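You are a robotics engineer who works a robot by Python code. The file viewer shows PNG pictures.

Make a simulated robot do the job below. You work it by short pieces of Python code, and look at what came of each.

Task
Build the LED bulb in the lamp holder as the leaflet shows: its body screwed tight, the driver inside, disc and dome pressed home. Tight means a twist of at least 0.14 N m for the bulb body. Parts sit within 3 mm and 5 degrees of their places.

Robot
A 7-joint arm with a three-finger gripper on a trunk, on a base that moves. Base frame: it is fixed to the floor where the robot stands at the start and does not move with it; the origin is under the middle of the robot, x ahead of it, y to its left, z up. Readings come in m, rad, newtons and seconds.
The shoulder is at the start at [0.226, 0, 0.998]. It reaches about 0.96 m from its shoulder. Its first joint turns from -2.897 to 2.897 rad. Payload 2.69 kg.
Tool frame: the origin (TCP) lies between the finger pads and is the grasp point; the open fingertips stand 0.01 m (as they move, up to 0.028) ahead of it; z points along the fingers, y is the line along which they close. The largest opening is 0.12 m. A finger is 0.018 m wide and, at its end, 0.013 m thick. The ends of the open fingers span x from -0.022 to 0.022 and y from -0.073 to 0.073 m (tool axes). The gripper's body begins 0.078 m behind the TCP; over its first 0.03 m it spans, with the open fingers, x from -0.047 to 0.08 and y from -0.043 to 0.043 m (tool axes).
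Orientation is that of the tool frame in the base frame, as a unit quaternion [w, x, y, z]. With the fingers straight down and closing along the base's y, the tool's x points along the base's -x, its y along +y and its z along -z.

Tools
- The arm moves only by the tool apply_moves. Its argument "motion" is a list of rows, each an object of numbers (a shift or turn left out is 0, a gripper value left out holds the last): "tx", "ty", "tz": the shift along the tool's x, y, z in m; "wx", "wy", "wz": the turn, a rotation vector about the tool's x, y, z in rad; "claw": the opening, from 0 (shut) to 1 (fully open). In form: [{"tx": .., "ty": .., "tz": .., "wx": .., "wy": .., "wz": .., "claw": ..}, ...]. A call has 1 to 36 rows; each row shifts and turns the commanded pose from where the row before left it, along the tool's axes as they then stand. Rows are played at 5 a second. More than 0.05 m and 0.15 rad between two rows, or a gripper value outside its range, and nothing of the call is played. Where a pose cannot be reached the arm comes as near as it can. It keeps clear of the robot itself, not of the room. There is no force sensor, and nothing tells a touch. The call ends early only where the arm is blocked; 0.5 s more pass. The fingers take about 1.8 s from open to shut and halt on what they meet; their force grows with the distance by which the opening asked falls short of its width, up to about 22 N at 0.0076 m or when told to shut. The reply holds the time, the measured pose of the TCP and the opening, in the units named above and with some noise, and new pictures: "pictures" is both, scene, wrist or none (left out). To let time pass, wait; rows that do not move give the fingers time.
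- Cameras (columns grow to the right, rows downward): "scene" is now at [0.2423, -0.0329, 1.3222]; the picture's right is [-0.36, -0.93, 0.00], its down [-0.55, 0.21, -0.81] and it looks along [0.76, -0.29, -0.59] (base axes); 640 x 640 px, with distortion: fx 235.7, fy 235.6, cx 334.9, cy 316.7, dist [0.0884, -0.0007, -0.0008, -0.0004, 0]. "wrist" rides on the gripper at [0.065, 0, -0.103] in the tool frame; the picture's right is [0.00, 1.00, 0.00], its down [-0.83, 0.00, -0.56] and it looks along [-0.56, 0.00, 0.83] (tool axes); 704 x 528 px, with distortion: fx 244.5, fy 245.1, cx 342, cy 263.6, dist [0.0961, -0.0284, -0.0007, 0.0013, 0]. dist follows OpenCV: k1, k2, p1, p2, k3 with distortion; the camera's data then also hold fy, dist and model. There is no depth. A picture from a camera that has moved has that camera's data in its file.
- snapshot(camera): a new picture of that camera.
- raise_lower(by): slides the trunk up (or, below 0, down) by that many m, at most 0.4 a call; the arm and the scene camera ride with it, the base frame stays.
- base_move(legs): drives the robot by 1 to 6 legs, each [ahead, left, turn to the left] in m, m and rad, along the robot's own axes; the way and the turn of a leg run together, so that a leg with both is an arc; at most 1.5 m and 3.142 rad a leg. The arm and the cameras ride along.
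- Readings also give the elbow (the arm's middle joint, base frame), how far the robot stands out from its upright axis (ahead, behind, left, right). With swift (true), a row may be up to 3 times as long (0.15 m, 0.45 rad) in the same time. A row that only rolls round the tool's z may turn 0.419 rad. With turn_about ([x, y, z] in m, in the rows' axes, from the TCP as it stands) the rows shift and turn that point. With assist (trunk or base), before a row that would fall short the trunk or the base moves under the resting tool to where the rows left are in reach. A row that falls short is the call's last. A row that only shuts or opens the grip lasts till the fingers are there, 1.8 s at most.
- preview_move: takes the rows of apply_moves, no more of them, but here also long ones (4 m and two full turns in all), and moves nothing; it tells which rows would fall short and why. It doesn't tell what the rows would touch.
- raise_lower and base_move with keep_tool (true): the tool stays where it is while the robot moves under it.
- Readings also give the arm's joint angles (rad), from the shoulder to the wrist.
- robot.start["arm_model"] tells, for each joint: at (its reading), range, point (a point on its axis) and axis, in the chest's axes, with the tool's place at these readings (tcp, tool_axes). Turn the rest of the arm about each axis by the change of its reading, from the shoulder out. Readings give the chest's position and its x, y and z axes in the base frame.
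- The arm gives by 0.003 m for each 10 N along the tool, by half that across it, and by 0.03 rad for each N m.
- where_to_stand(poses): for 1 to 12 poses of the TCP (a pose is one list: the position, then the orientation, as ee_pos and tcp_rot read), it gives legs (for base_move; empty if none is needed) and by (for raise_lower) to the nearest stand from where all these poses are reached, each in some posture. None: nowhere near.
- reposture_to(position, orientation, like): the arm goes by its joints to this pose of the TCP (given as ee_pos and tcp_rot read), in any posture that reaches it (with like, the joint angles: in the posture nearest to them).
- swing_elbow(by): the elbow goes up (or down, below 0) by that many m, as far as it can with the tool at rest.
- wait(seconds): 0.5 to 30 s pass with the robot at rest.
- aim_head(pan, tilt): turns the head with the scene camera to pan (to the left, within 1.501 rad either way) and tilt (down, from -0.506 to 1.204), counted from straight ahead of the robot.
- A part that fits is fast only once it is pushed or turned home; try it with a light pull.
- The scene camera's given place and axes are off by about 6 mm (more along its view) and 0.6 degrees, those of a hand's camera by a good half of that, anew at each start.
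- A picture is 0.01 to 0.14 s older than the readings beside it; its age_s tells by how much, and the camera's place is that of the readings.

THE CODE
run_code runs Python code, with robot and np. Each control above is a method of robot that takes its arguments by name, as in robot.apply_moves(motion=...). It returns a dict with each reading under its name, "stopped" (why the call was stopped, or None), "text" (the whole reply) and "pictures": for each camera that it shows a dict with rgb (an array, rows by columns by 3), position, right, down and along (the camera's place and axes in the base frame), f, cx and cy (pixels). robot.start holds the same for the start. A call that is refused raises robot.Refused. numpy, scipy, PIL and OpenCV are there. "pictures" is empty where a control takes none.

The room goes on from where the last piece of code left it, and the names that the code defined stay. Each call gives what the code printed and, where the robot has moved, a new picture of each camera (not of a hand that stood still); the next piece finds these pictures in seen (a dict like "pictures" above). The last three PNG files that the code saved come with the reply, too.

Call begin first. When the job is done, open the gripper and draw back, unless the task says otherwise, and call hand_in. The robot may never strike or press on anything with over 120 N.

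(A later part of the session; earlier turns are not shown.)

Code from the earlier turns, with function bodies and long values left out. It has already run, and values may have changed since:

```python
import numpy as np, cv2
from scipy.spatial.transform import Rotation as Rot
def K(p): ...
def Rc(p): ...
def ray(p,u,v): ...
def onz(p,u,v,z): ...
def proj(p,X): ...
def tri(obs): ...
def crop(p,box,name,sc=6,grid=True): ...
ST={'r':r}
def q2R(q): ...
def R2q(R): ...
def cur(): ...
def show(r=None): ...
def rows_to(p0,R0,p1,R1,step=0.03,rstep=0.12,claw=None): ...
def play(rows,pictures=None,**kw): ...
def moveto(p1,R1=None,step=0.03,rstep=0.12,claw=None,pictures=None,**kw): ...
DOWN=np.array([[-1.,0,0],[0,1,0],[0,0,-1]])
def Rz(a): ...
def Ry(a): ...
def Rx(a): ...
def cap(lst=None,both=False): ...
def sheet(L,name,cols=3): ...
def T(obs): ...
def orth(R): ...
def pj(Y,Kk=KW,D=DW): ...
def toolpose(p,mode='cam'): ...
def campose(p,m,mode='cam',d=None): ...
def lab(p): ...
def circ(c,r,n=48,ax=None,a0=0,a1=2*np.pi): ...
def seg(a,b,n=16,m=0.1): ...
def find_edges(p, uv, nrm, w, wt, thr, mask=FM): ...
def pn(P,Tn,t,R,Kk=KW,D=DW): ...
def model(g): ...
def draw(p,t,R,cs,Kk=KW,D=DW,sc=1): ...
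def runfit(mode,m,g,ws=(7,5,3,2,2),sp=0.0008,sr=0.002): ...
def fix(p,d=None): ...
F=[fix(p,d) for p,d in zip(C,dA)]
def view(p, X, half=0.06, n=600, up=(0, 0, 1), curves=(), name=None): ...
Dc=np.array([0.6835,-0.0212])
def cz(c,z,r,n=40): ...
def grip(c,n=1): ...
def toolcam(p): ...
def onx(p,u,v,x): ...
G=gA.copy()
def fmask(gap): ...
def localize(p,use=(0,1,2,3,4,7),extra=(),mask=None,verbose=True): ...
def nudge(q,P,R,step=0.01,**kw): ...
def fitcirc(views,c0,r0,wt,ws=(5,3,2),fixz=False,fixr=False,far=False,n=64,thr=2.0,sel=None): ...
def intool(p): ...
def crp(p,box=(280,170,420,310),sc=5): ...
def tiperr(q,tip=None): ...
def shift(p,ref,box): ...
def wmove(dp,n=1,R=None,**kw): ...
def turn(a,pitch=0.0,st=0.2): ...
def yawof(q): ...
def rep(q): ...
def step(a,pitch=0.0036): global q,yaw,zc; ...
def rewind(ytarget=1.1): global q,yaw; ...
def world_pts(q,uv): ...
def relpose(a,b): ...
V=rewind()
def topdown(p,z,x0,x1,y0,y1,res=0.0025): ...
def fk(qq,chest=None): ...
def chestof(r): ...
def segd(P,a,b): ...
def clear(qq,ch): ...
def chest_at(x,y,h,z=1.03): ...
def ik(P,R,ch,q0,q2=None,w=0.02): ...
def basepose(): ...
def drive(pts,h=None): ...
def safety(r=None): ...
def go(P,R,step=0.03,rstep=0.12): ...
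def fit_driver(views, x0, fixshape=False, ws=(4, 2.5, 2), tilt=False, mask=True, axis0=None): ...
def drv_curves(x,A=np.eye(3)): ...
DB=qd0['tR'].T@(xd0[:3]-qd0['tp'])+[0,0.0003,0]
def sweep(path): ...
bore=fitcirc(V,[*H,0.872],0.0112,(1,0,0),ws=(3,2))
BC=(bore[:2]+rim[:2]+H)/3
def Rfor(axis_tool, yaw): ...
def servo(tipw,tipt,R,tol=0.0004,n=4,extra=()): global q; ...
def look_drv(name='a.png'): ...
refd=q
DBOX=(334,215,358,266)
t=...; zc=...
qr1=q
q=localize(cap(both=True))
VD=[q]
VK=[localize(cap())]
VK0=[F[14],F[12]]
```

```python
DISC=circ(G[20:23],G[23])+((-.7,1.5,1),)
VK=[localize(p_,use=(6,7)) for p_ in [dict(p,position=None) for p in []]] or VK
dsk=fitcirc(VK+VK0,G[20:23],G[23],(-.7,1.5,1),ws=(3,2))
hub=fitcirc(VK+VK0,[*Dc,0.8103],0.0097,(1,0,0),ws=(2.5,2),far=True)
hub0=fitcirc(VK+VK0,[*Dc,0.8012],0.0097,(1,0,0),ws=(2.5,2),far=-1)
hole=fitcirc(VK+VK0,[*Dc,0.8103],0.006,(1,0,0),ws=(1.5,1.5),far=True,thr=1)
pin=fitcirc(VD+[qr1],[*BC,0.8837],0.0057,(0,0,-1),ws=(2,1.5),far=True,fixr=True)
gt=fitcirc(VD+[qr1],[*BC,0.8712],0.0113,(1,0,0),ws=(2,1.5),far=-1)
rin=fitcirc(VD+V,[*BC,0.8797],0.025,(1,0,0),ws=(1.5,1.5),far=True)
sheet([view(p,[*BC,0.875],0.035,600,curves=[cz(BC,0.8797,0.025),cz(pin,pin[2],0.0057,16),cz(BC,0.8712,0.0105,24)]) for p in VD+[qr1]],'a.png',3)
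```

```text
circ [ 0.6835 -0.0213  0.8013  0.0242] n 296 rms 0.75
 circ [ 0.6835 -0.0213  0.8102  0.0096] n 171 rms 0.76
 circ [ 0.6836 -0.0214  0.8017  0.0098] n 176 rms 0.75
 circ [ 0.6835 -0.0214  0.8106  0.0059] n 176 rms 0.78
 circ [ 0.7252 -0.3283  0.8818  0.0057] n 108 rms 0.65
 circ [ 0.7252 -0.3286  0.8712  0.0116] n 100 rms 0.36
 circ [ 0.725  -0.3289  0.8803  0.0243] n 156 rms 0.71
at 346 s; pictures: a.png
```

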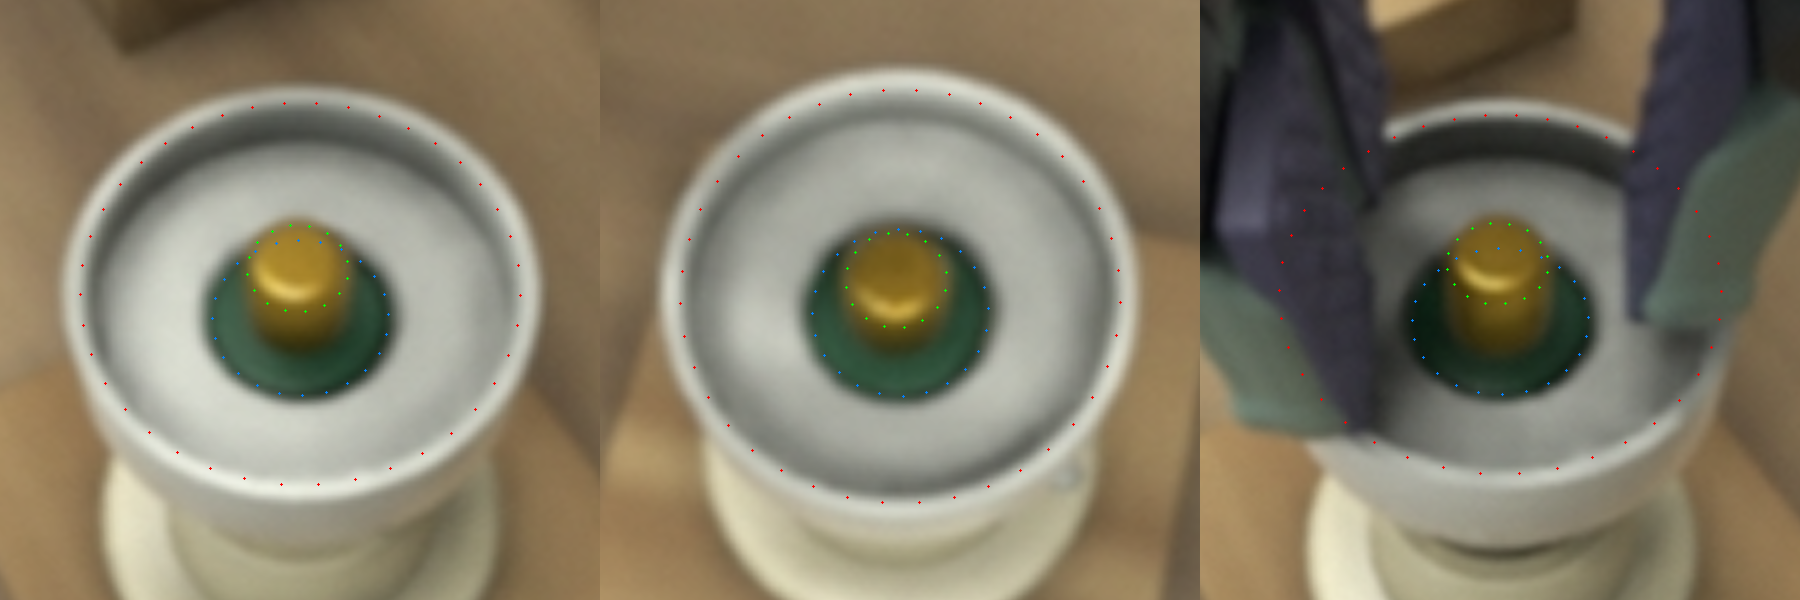

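```python
RK=Rz(1.0)@DOWN;Dc=dsk[:2].copy();G[20:24]=dsk
grip(0.34)
go([*Dc,0.87],RK);q=localize(cap(),use=(6,7))
HUBC=[circ([*Dc,0.8013],0.0242,48)+((-.7,1.5,1),)]
def servo(tipw,tipt,R,tol=0.0004,n=4,use=(0,1,2,3,4,7),extra=(),first=True):
    global q
    for k in range(n):
        t=q['tp']+q['tR']@tipt;e=np.array(tipw)-t
        if np.linalg.norm(e[:2])<tol and abs(e[2])<0.0006 and not(k==0 and first): break
        if k==0 and first: nudge(q,np.array(tipw)-R@tipt,R,0.008)
        else: wmove(e*0.8)
        q=localize(cap(both=True),use=use,verbose=False,extra=extra);t=q['tp']+q['tR']@tipt
        print(' err mm',((t-tipw)*1000).round(2),'rot err',Rot.from_matrix(q['tR']@R.T).as_rotvec().round(4))
FT=np.array([0,0.0003,0.0278])
servo(np.r_[Dc,0.815],FT,RK,use=(6,7),n=1)
servo(np.r_[Dc,0.8053],FT,RK,use=(6,7))
view(q,[*Dc,0.806],0.04,700,curves=[cz(Dc,0.8013,0.0242),cz(Dc,0.8103,0.0097,24)],name='a.png');
```

```text
t 348.8 pos [ 0.685  -0.0208  0.8713] z [-0.009 -0.005 -1.   ] x [-0.539 -0.842  0.009] gap 0.0403 q [0.909, 1.754, -1.593, 1.354, 1.766, -1.59, 0.846] stop None
  leaflet fing 0.146 wall 0.434 elbow [ 0.75 -0.37  1.09]
 loc d [ 0.7 -1.  -0.6 -0.3 -0.2 -0.1] n [41, 5] rms 0.26 tp [ 0.6839 -0.0202  0.8696] z [-0.0074 -0.0048 -1.    ]
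 err mm [ 0.61  0.44 -0.59] rot err [0.0011 0.0025 0.0039]
 err mm [ 0.42 -0.11 -0.06] rot err [-0.0008 -0.0051 -0.0025]
 err mm [ 0.4  -0.14  0.05] rot err [-0.0008 -0.005  -0.0023]
 err mm [-0.98 -0.33 -0.07] rot err [-0.0017 -0.0045 -0.0032]
 err mm [ 0.48 -0.1  -0.09] rot err [-0.0031 -0.0044 -0.0041]
at 354 s; pictures: scene, wrist, a.png
```

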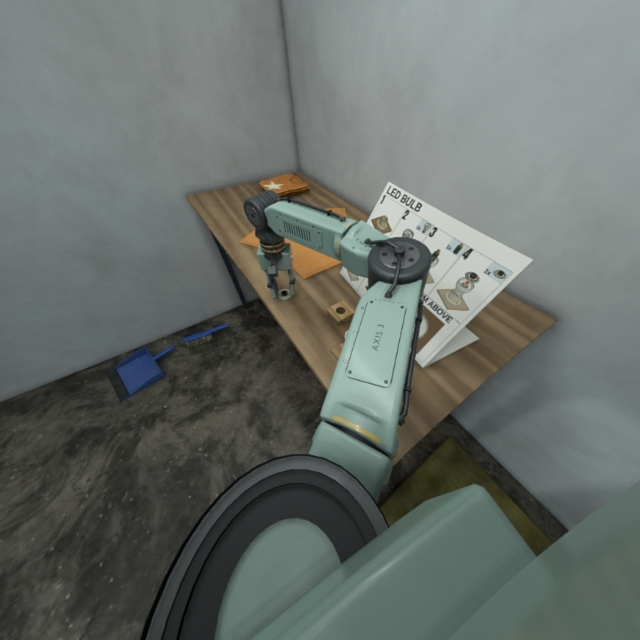

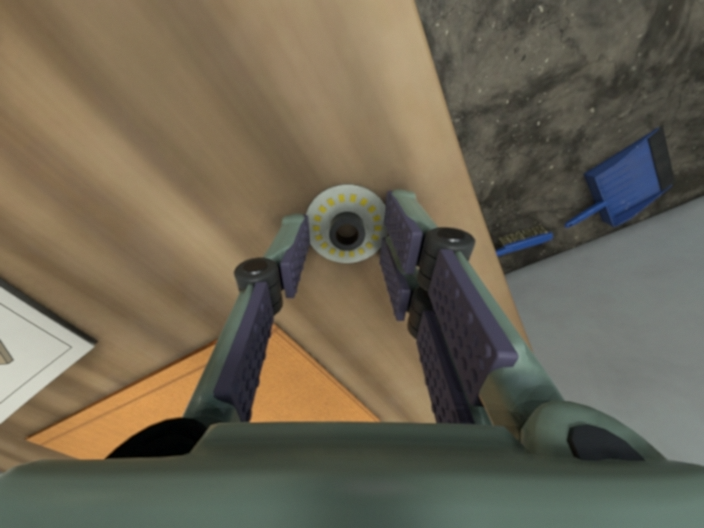

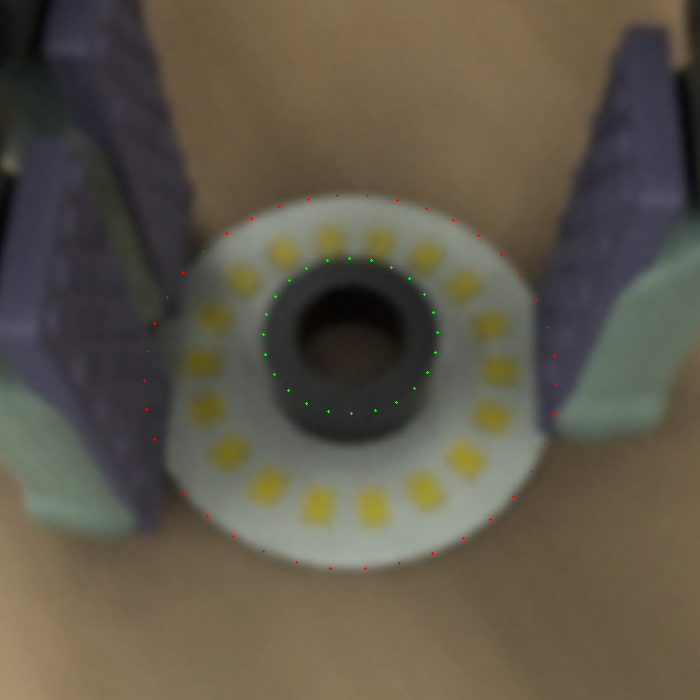

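```python
qk0=q
print(grip(0.2));print(grip(0.10,2));qk1=fix(cap())
wmove([0,0,0.02],4);qk2=fix(cap(both=True));show()
ck=qk0['tR'].T@(np.r_[Dc,0.8013]-qk0['tp']);print(ck)
cvk=[(c-qk0['tp'])@qk0['tR'] for c in (cz(Dc,0.8013,0.0242),cz(Dc,0.8103,0.0097,24),cz(Dc,0.8103,0.0059,16))]
sheet([view(intool(p),ck,0.032,600,up=(0,0,-1),curves=cvk) for p in (qk0,qk1,qk2)],'a.png',3)
```

```text
0.0245
0.0184
t 358.0 pos [ 0.682  -0.0225  0.8543] z [ 0.003 -0.001 -1.   ] x [-0.543 -0.84  -0.001] gap 0.0184 q [0.918, 1.744, -1.613, 1.382, 1.744, -1.566, 0.867] stop None
[0.00017509 0.00077699 0.03170599]
at 358 s; pictures: scene, wrist, a.png
```

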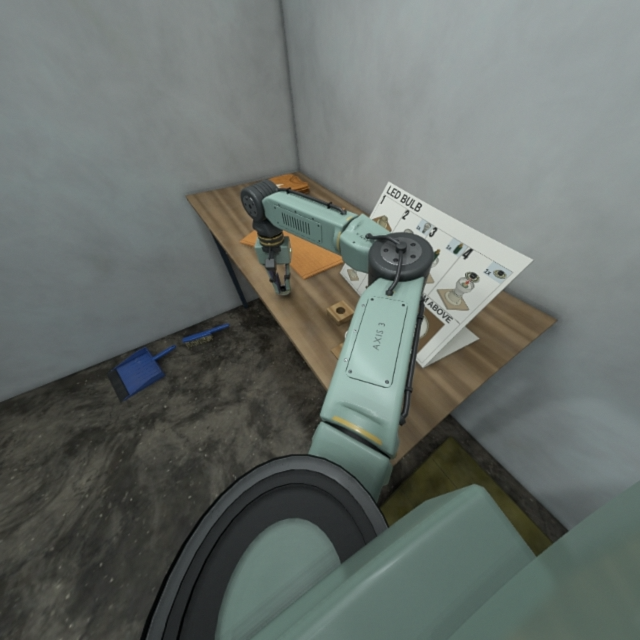

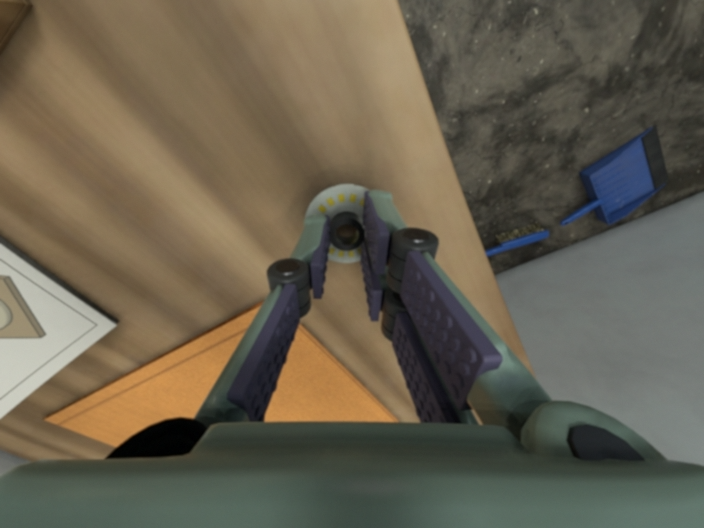

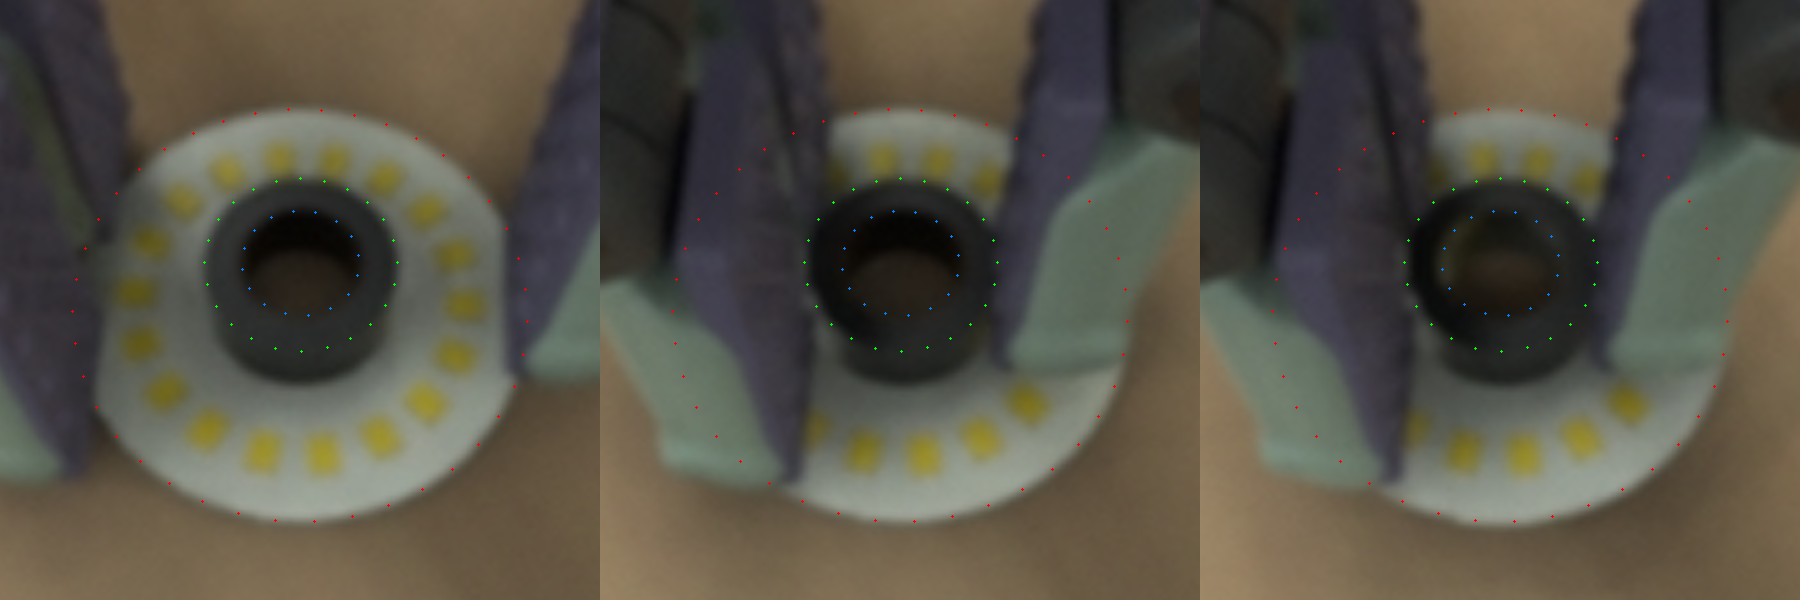

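```python
KB=ck+[0.0001,-0.0002,0.0019];KA=qk0['tR'].T@np.array([0,0,1.]);RKI=Rfor(KA,1.0)
go([0.683,-0.03,0.95],RKI)
go([0.71,-0.24,0.96],RKI)
go(np.r_[BC,0.905]-RKI@KB,RKI,0.02);q=localize(cap())
servo(np.r_[BC,0.887],KB,RKI,n=3)
def look_k(name='a.png'):
    sheet([view(intool(q),ck,0.036,600,up=(0,0,-1),curves=cvk),view(q,[*BC,0.88],0.036,600,curves=[cz(BC,0.8798,0.0274),cz(BC,0.8798,0.0245),cz(BC,0.8835,0.0057,16)]),view(q['scene'],[*BC,0.885],0.05,600)],name,3)
look_k()
```

```text
t 359.3 pos [ 0.6834 -0.0313  0.9494] z [ 0.003 -0.001 -1.   ] x [-0.543 -0.84  -0.001] gap 0.0184 q [0.92, 1.866, -1.518, 1.332, 1.843, -1.689, 0.841] stop None
  leaflet fing 0.183 wall 0.44 elbow [ 0.74 -0.38  1.13]
t 361.4 pos [ 0.7108 -0.2378  0.9603] z [ 0.003 -0.001 -1.   ] x [-0.543 -0.84  -0.001] gap 0.0184 q [1.536, 1.876, -1.306, 1.981, 1.957, -1.682, 0.915] stop None
  leaflet fing 0.143 wall 0.387 elbow [ 0.8  -0.58  1.14]
t 362.8 pos [ 0.7253 -0.3303  0.938 ] z [ 0.009 -0.004 -1.   ] x [-0.535 -0.845 -0.001] gap 0.0184 q [1.813, 1.81, -1.251, 2.192, 1.944, -1.686, 0.838] stop None
  leaflet fing 0.111 wall 0.397 elbow [ 0.79 -0.68  1.12]
 loc d [ 0.6  0.  -0.3  0.2  0.3 -0.2] n [0, 8, 0, 16, 32, 14] rms 0.46 tp [ 0.7253 -0.3288  0.9382] z [ 0.0089 -0.0078 -0.9999]
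 err mm [0.61 0.44 0.26] rot err [ 0.0012  0.0029 -0.004 ]
 err mm [ 0.15 -0.39  0.32] rot err [ 0.0005  0.004  -0.0042]
 err mm [ 0.28 -0.45 -0.54] rot err [ 0.0021  0.0054 -0.0046]
at 366 s; pictures: scene, wrist, a.png
```

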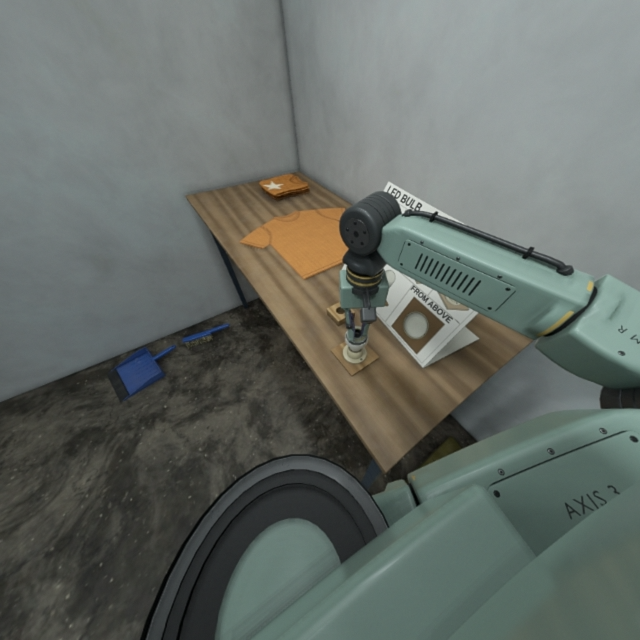

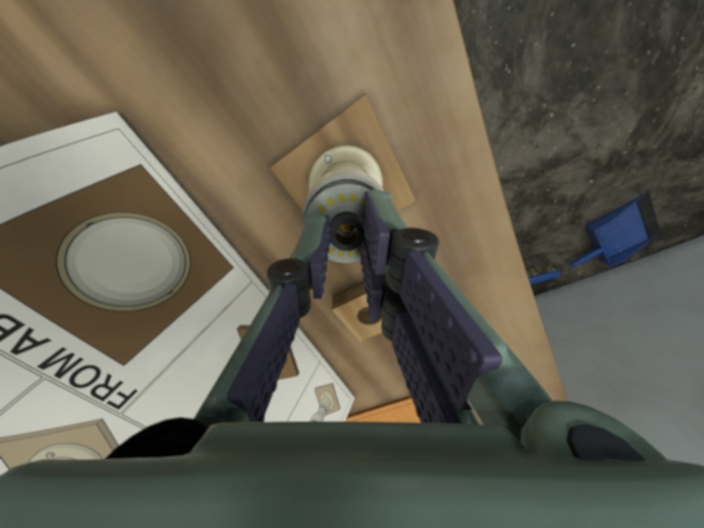

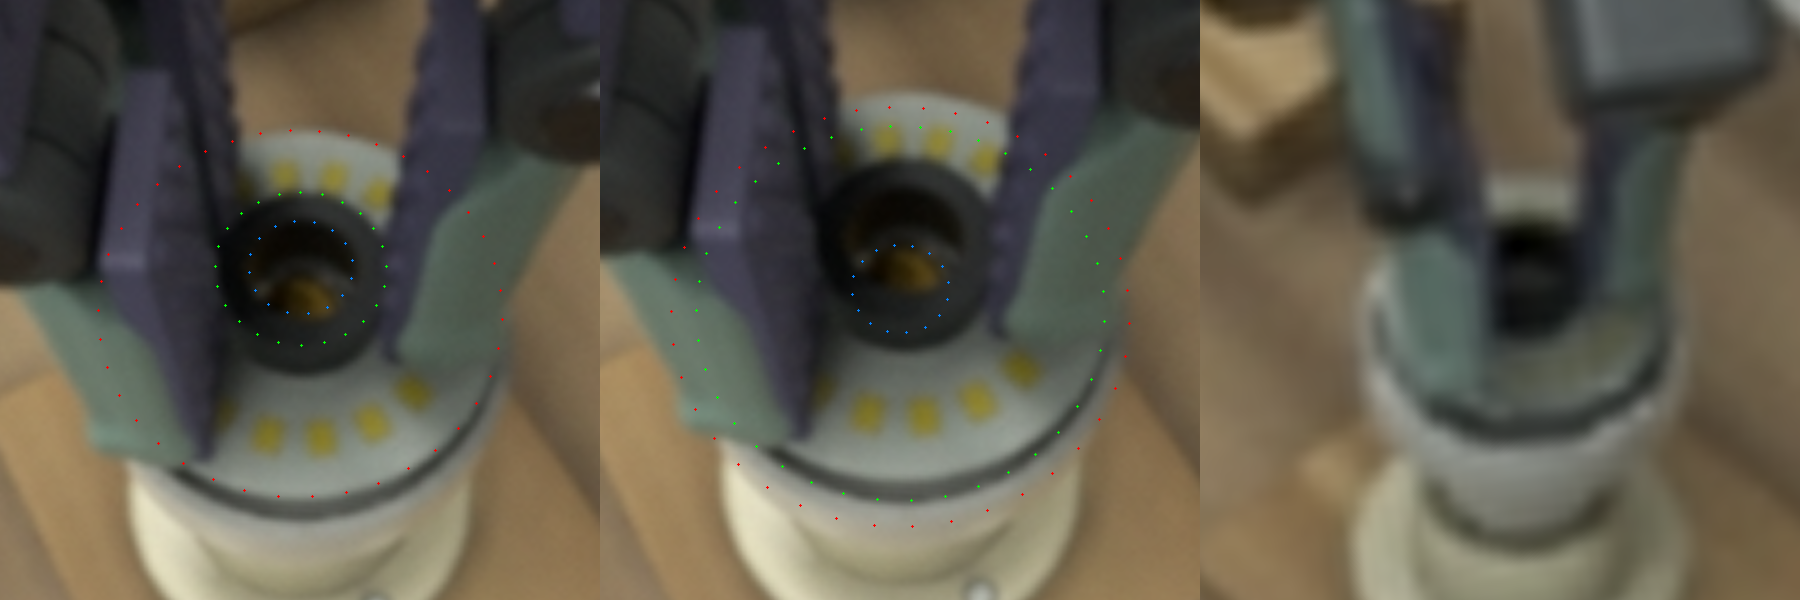

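```python
refk=q;KBOX=(322,190,362,218)
t=q['tp']+q['tR']@KB;zc=t[2]
for k in range(10):
    t=q['tp']+q['tR']@KB;e=(BC-t[:2])*0.6
    dz=max(-0.0015,0.8745-zc)
    if dz>-0.0003: break
    wmove([e[0],e[1],dz]);zc+=dz;q=localize(cap(both=True),verbose=False);t=q['tp']+q['tR']@KB
    sh=shift(q,refk,KBOX);print('zc',round(zc,4),'tip',t.round(4),'err',((t[:2]-BC)*1000).round(2),'sh',sh,q['gap'])
    if t[2]-zc>0.0018 or np.hypot(*sh[:2])>1.0: break
look_k()
```

```text
zc 0.885 tip [ 0.726  -0.3283  0.8853] err [0.78 0.5 ] sh [-0.02  0.    1.  ] 0.0184
zc 0.8835 tip [ 0.7256 -0.3286  0.8837] err [0.36 0.26] sh [0.09 0.08 1.  ] 0.0184
zc 0.882 tip [ 0.725  -0.3291  0.8821] err [-0.17 -0.28] sh [0.23 0.2  0.99] 0.0184
zc 0.8805 tip [ 0.7251 -0.329   0.881 ] err [-0.11 -0.16] sh [0.33 0.25 0.98] 0.0184
zc 0.879 tip [ 0.7251 -0.3289  0.879 ] err [-0.05 -0.11] sh [0.46 0.36 0.94] 0.0184
zc 0.8775 tip [ 0.7249 -0.3289  0.8779] err [-0.25 -0.06] sh [0.42 0.35 0.92] 0.0184
zc 0.876 tip [ 0.725  -0.3289  0.8758] err [-0.23 -0.12] sh [0.28 0.58 0.79] 0.0184
zc 0.8745 tip [ 0.725  -0.329   0.8743] err [-0.16 -0.14] sh [0.18 0.89 0.64] 0.0184
at 372 s; pictures: scene, wrist, a.png
```

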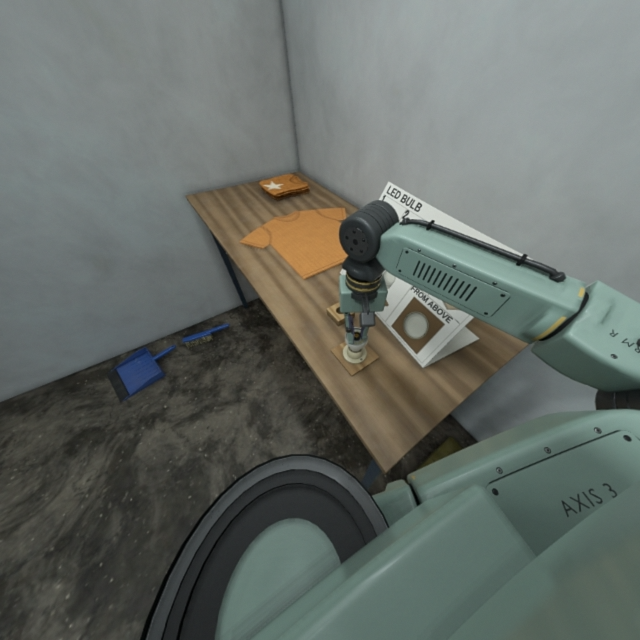

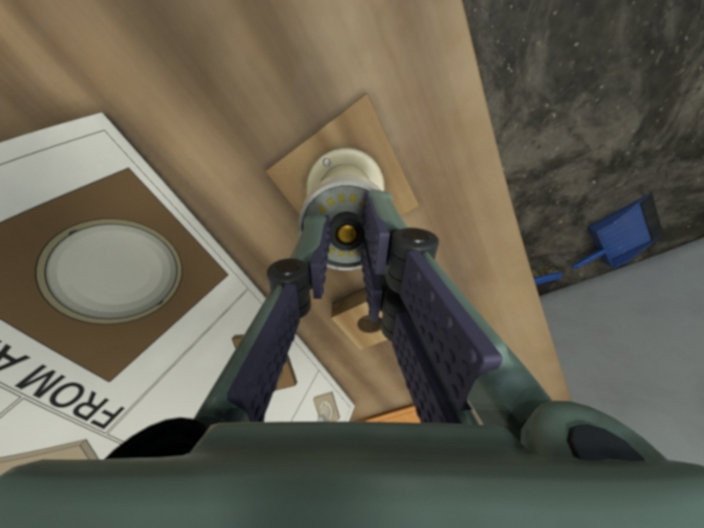

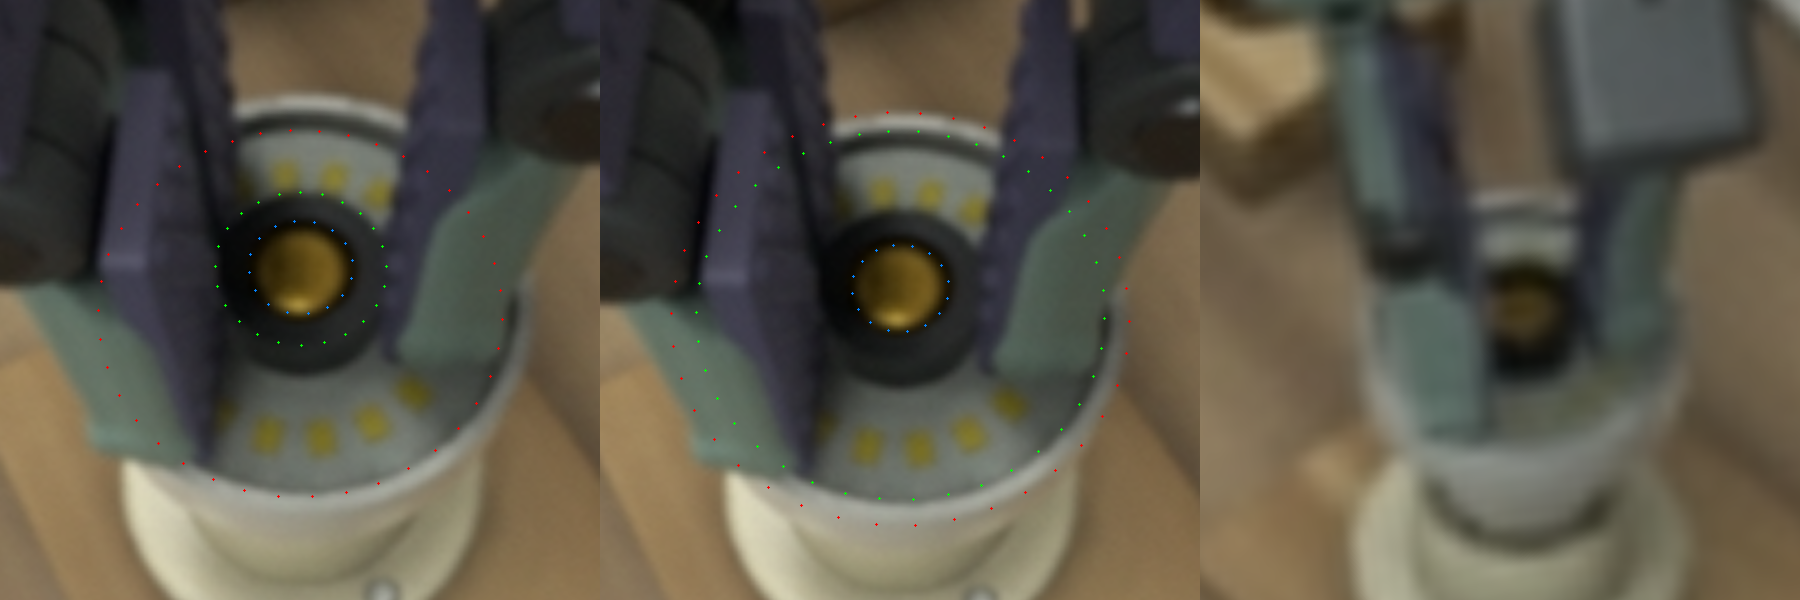

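```python
print(grip(0.2,3));wmove([0,0,0.008],2);grip(0.62)
def measure_views(z=0.915,yaws=(1.0,2.3,-0.3)):
    L=[]
    for y_ in yaws:
        moveto([*BC,z],Rz(y_)@DOWN,rstep=0.14);L.append(localize(cap(),verbose=False))
    safety();return L
def disc_height(L):
    r_=fitcirc(L,[*BC,0.8797],0.0274,(0,.7,1.5),far=True,fixr=True,ws=(3,2))
    h_=fitcirc(L,[*BC,0.883],0.0096,(1,0,0),far=True,fixr=True,ws=(3,2))
    b_=fitcirc(L,[*BC,0.874],0.0098,(1,0,0),far=-1,fixr=True,ws=(3,2))
    print('hub top - rim mm',round((h_[2]-r_[2])*1000,2),'hub base - rim',round((b_[2]-r_[2])*1000,2));return r_,h_,b_
M1=measure_views();r_,h_,b_=disc_height(M1)
sheet([view(p,[*BC,0.877],0.033,600,curves=[cz(h_,h_[2],0.0096,24),cz(BC,0.873,0.0242)]) for p in M1],'a.png',3)
```

```text
0.0235
  leaflet fing 0.134 wall 0.403 elbow [ 0.78 -0.69  1.14]
 circ [ 0.7254 -0.3286  0.8797  0.0274] n 108 rms 0.59
 circ [ 0.7251 -0.3288  0.8831  0.0096] n 109 rms 0.53
 circ [ 0.7251 -0.3289  0.8742  0.0098] n 109 rms 0.67
hub top - rim mm 3.38 hub base - rim -5.49
at 384 s; pictures: scene, wrist, a.png
```

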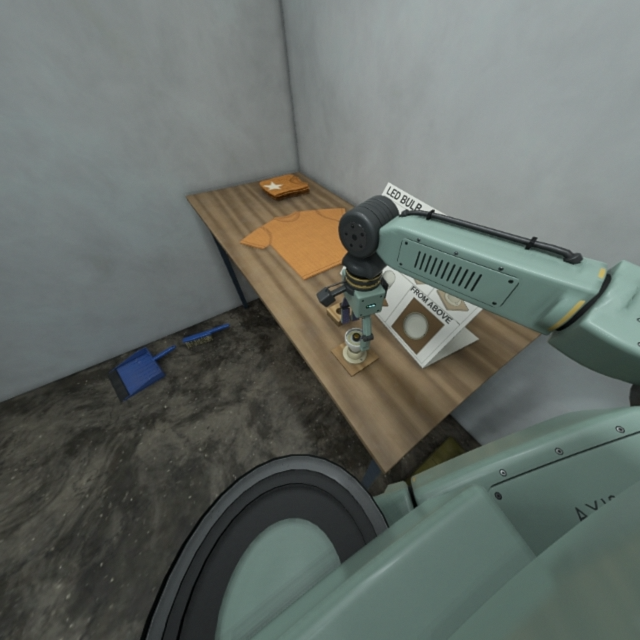

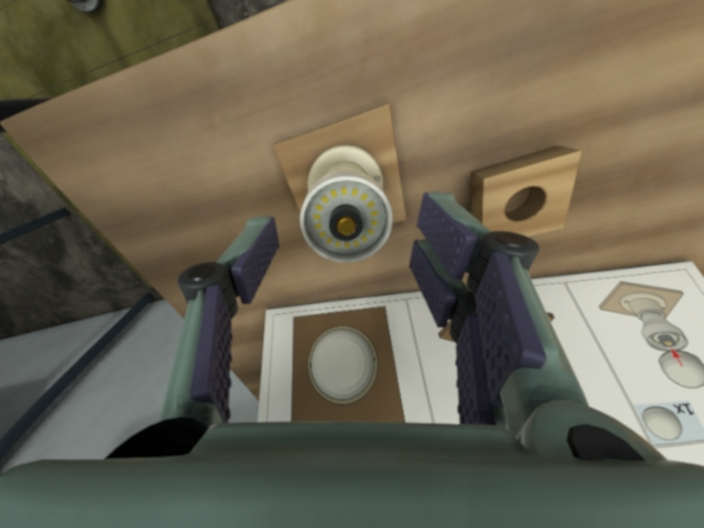

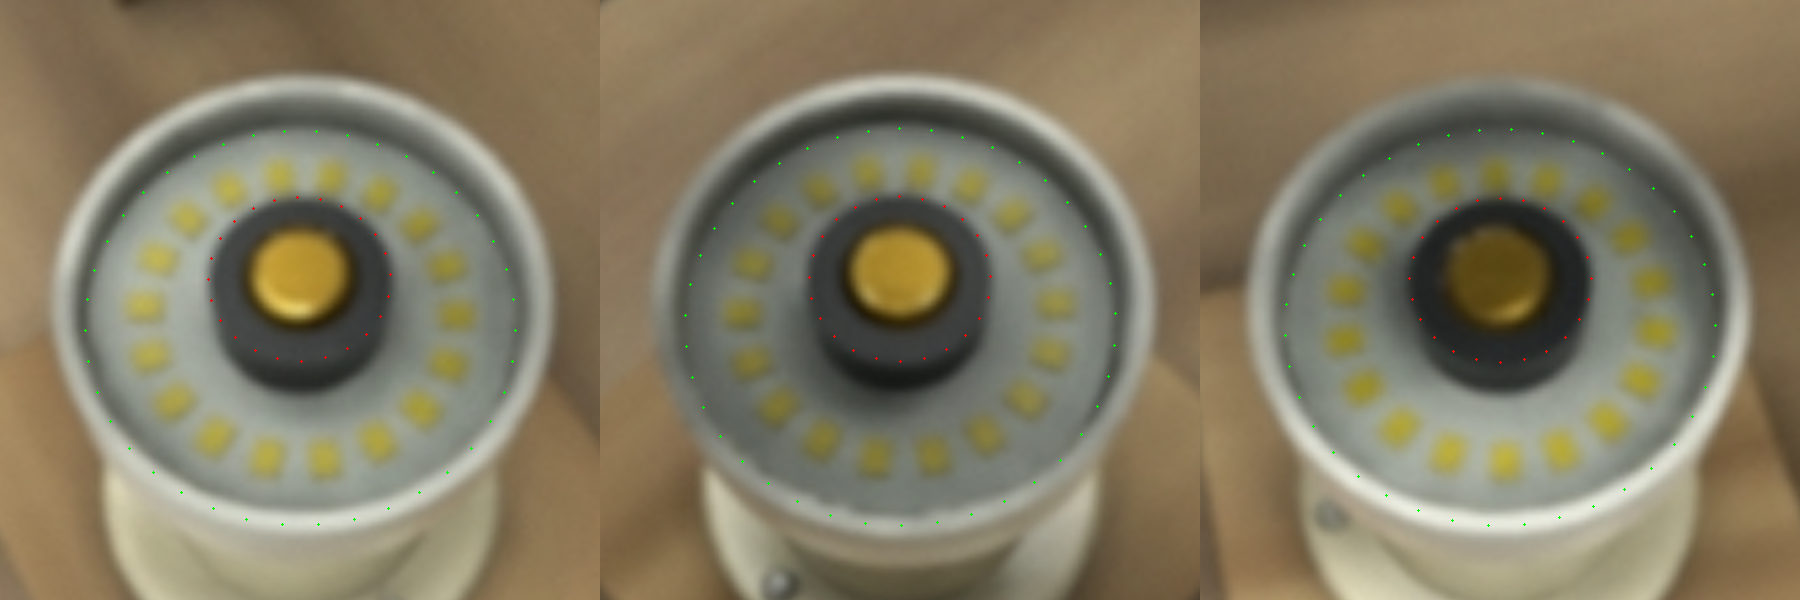

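```python
moveto([*BC,0.92],RK,rstep=0.14);print(grip(0.105,2));q=localize(cap())
PT_=np.array([0,0.0003,0.0268])
servo(np.r_[BC,0.8865],PT_,RK,n=3)
t=q['tp']+q['tR']@PT_;zc=t[2];log=[]
for k in range(7):
    t=q['tp']+q['tR']@PT_;e=(BC-t[:2])*(0.6 if k<2 else 0)
    wmove([e[0],e[1],-0.0015]);zc-=0.0015;q=localize(cap(both=True),verbose=False);t=q['tp']+q['tR']@PT_
    print('zc',round(zc,4),'tip',t.round(4),'lag mm',round((t[2]-zc)*1000,1),'err',((t[:2]-BC)*1000).round(2),q['gap'],q['tR'][:2,2].round(4));log.append(q)
sheet([view(p,[*BC,0.88],0.033,600) for p in (log[0],log[3],log[-1])],'a.png',3)
```

```text
0.0121
 loc d [ 1.1 -0.   0.2  0.1  0.   0.1] n [0, 6, 0, 16, 26, 14] rms 0.43 tp [ 0.7238 -0.3278  0.9197] z [ 0.0044  0.0029 -1.    ]
 err mm [ 0.84 -0.44 -0.04] rot err [-0.0053  0.0013 -0.0016]
 err mm [0.1  0.23 0.02] rot err [-0.006   0.0019 -0.0017]
zc 0.885 tip [ 0.7254 -0.3288  0.8851] lag mm 0.1 err [0.2  0.05] 0.0121 [-0.0018 -0.0051]
zc 0.8835 tip [ 0.7254 -0.3289  0.8837] lag mm 0.2 err [ 0.19 -0.05] 0.0121 [-0.0014 -0.004 ]
zc 0.882 tip [ 0.7257 -0.3287  0.8836] lag mm 1.6 err [0.47 0.15] 0.0121 [-0.0005 -0.003 ]
zc 0.8805 tip [ 0.7257 -0.3287  0.8835] lag mm 3.0 err [0.54 0.15] 0.0121 [-0.0002 -0.0025]
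zc 0.879 tip [ 0.7256 -0.3286  0.8834] lag mm 4.4 err [0.39 0.22] 0.0121 [ 0.0014 -0.0028]
zc 0.8775 tip [ 0.7256 -0.3286  0.8834] lag mm 5.8 err [0.38 0.21] 0.0121 [ 0.0021 -0.0018]
zc 0.876 tip [ 0.7255 -0.3285  0.8833] lag mm 7.2 err [0.29 0.32] 0.0121 [ 0.0042 -0.0022]
at 395 s; pictures: scene, wrist, a.png
```

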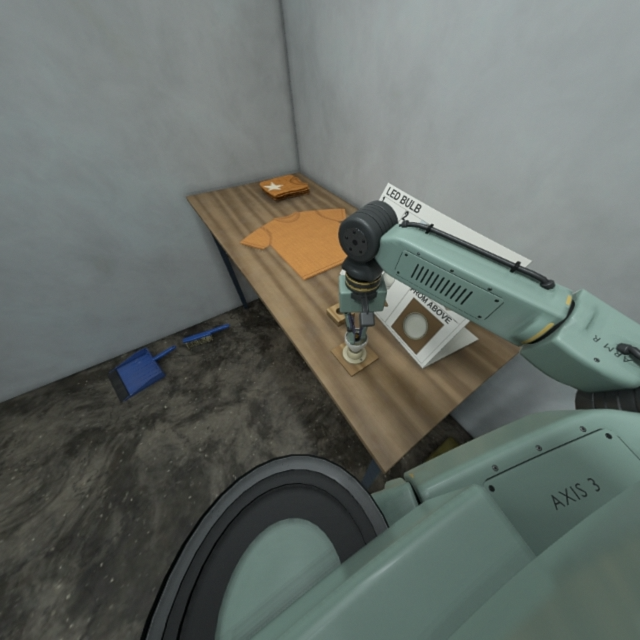

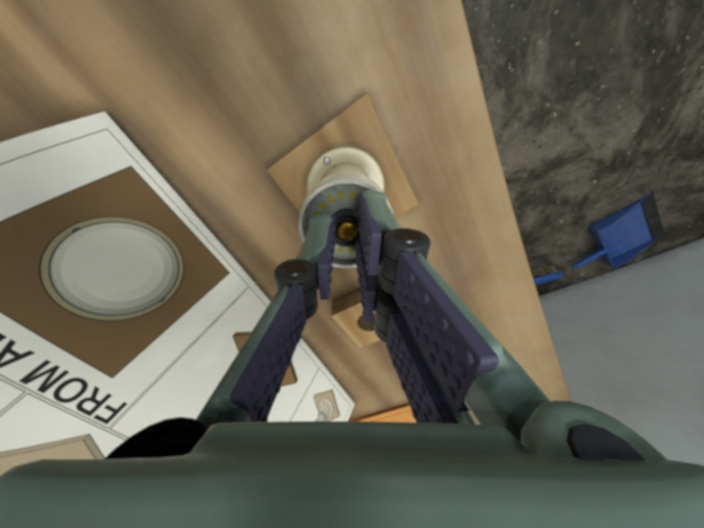

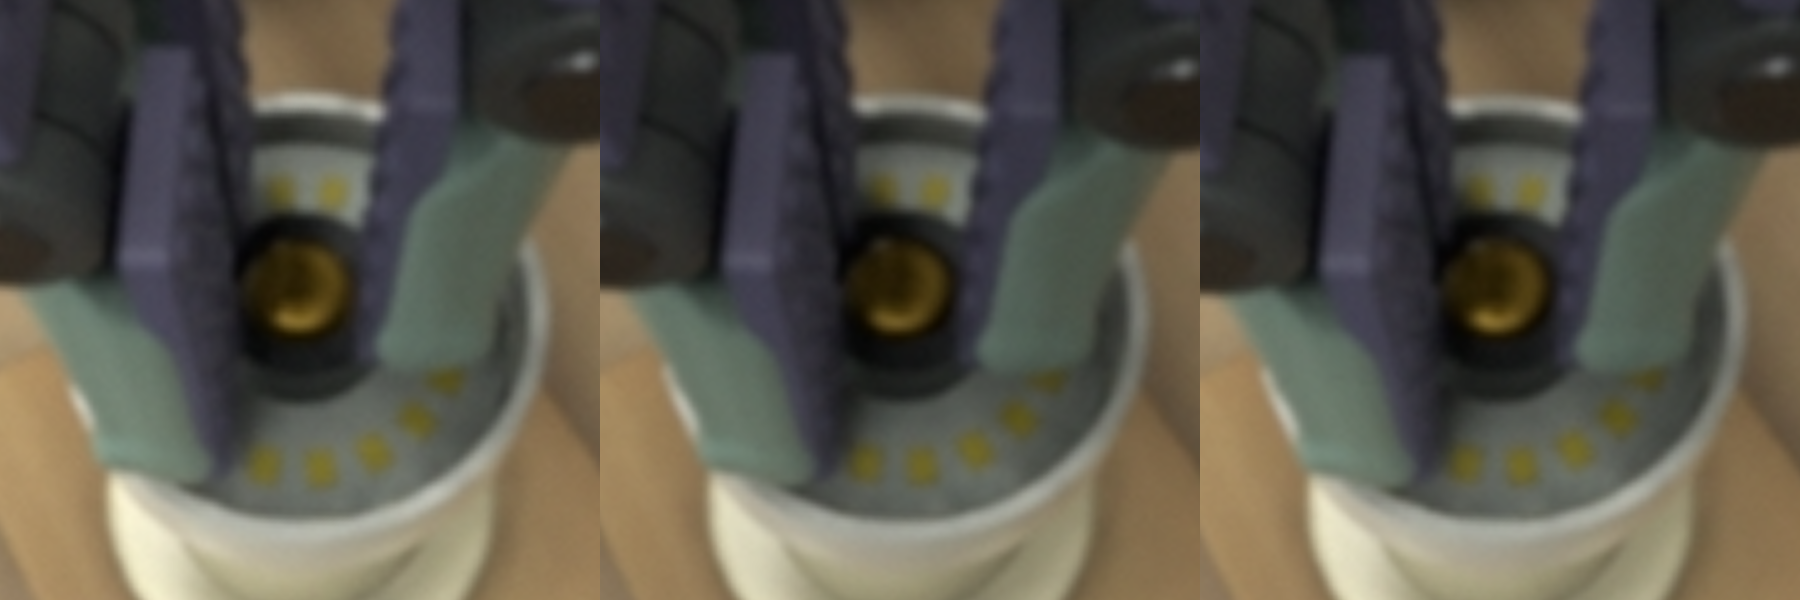

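```python
for k in range(3):
    wmove([0,0,-0.0016]);zc-=0.0016;q=localize(cap(both=True),verbose=False);t=q['tp']+q['tR']@PT_
    print('zc',round(zc,4),'tip',t.round(4),'lag mm',round((t[2]-zc)*1000,1),'err',((t[:2]-BC)*1000).round(2),q['gap'],q['tR'][:2,2].round(4),ST['r']['stopped']);log.append(q)
    if ST['r']['stopped']: break
wmove([0,0,0.02],5);q=localize(cap());grip(0.62)
M2=measure_views();r_,h_,b_=disc_height(M2)
sheet([view(p,[*BC,0.877],0.033,600,curves=[cz(BC,0.8831,0.0096,24),cz(BC,0.873,0.0242)]) for p in M1+M2],'a.png',3)
```

```text
zc 0.8744 tip [ 0.7256 -0.3286  0.8832] lag mm 8.8 err [0.39 0.23] 0.0121 [ 0.0041 -0.0007] None
zc 0.8728 tip [ 0.7257 -0.3286  0.8832] lag mm 10.4 err [0.51 0.22] 0.0121 [ 0.0032 -0.0006] None
zc 0.8712 tip [ 0.7257 -0.3286  0.8832] lag mm 12.0 err [0.49 0.19] 0.0121 [0.0038 0.0005] None
 loc d [-0.   0.8  0.4  0.4  0.7  0.4] n [0, 4, 0, 16, 26, 14] rms 0.38 tp [ 0.7256 -0.3286  0.9181] z [-9.0e-04 -5.3e-03 -1.0e+00]
  leaflet fing 0.135 wall 0.404 elbow [ 0.78 -0.68  1.14]
 circ [ 0.7253 -0.3287  0.8797  0.0274] n 108 rms 0.66
 circ [ 0.7253 -0.3288  0.8833  0.0096] n 108 rms 0.63
 circ [ 0.7253 -0.3288  0.8744  0.0098] n 108 rms 0.66
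hub top - rim mm 3.63 hub base - rim -5.21
at 408 s; pictures: scene, wrist, a.png
```

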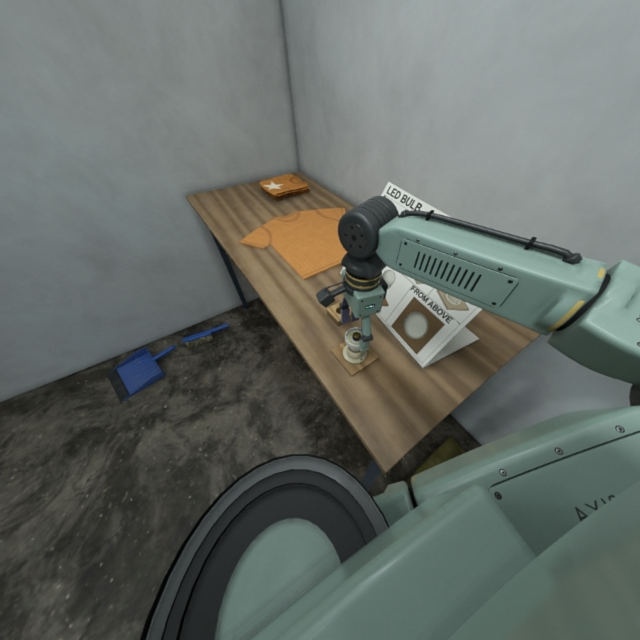

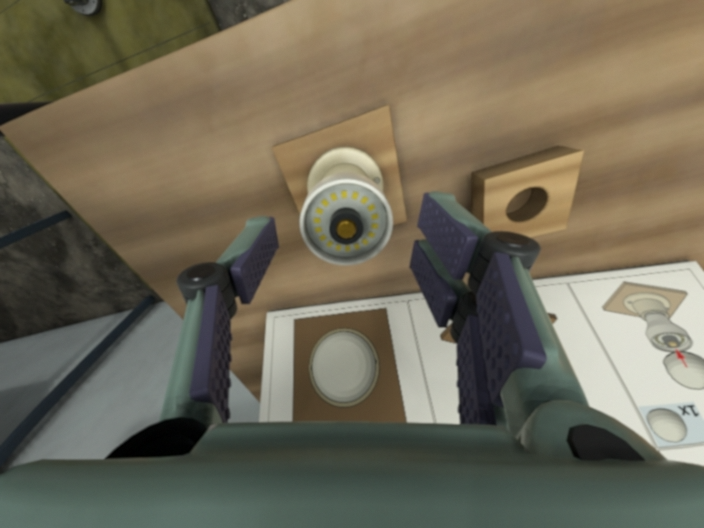

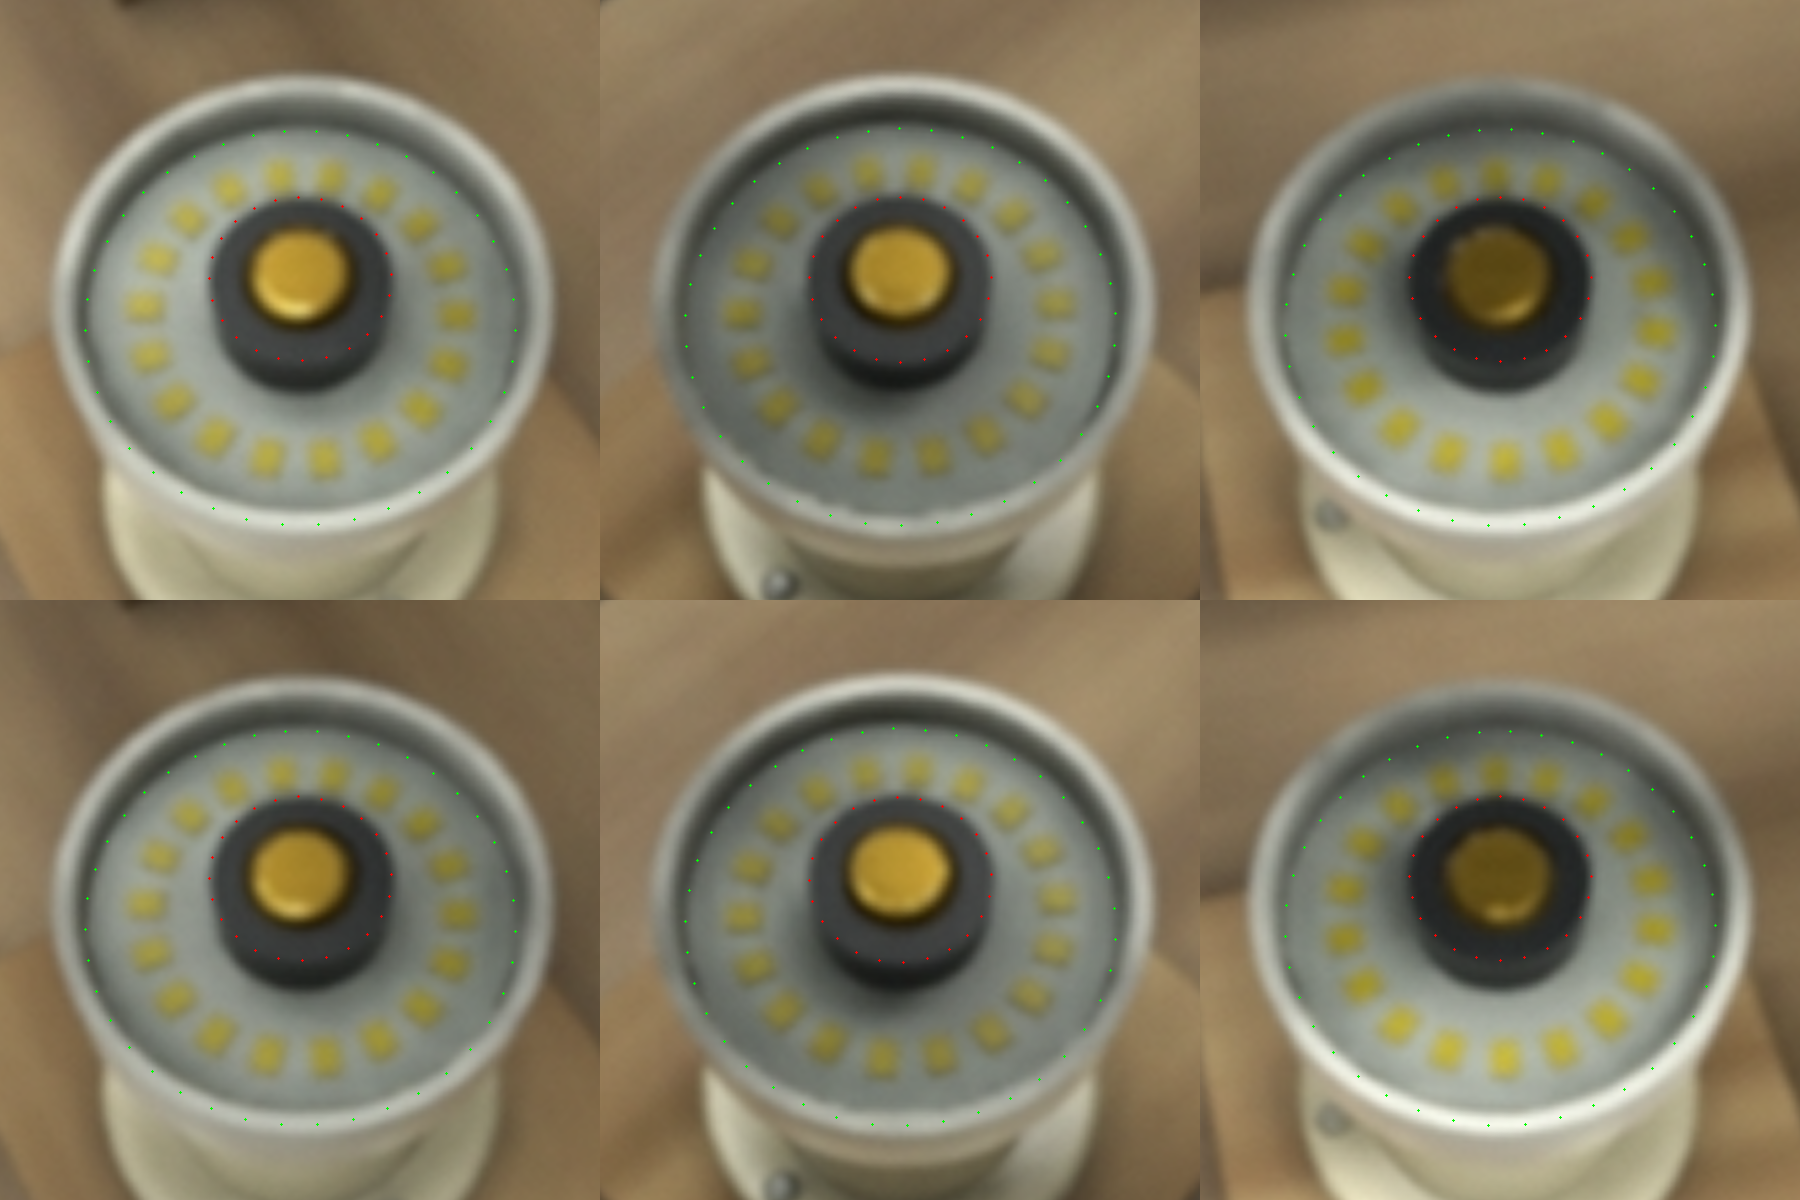

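```python
moveto([*BC,0.92],RK,rstep=0.14);print(grip(0.24,2));q=localize(cap())
servo(np.r_[BC,0.886],FT,RK,n=2)
servo(np.r_[BC,0.8807],FT,RK,n=2,first=False)
print(grip(0.135,2));qa=localize(cap(),verbose=False)
def hubrel(q_):
    mk=fmask(q_['gap']);qq=dict(q_);del qq['gap']
    return q_['tp'][2]
out=[qa]
for k in range(3):
    wmove([0,0,0.0008]);qb=localize(cap(),verbose=False);out.append(qb)
    print('cmd +',0.8*(k+1),'gap',qb['gap'],'hub shift px',shift(qb,qa,(334,205,360,250)),'flange shift',shift(qb,qa,(318,148,375,176)));relpose(qa,qb)
sheet([view(p,[*BC,0.877],0.033,600,curves=[cz(BC,0.8833,0.0096,24),cz(BC,0.873,0.0242)]) for p in (out[0],out[2],out[3])],'a.png',3)
```

```text
0.0292
 loc d [-0.6 -0.7 -1.1  0.1  0.9  0.3] n [0, 4, 0, 16, 27, 12] rms 0.36 tp [ 0.7245 -0.3278  0.9199] z [-0.0053  0.0016 -1.    ]
 err mm [-0.6  -0.47 -0.31] rot err [-0.0027 -0.0008 -0.0038]
 err mm [0.12 0.29 0.85] rot err [-0.0018  0.0002 -0.0046]
 err mm [0.02 0.27 0.52] rot err [-0.0036 -0.001  -0.0034]
0.0161
cmd + 0.8 gap 0.0161 hub shift px [ 0.01 -0.05  1.  ] flange shift [-0.05  0.02  1.  ]
 rel mm [ 0.06 -0.01  0.02] mrad [0.05 0.58 0.16] n 300 med 0.25
cmd + 1.6 gap 0.0161 hub shift px [-0.01 -0.12  1.  ] flange shift [-0.1  0.1  1. ]
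 rel mm [0.04 0.   0.13] mrad [-0.35  1.1   0.21] n 300 med 0.31
cmd + 2.4000000000000004 gap 0.0161 hub shift px [-0.18 -0.94  0.98] flange shift [-0.1  -0.14  0.99]
 rel mm [0.02 0.02 1.2 ] mrad [-0.5   1.23  0.14] n 300 med 0.46
at 423 s; pictures: scene, wrist, a.png
```

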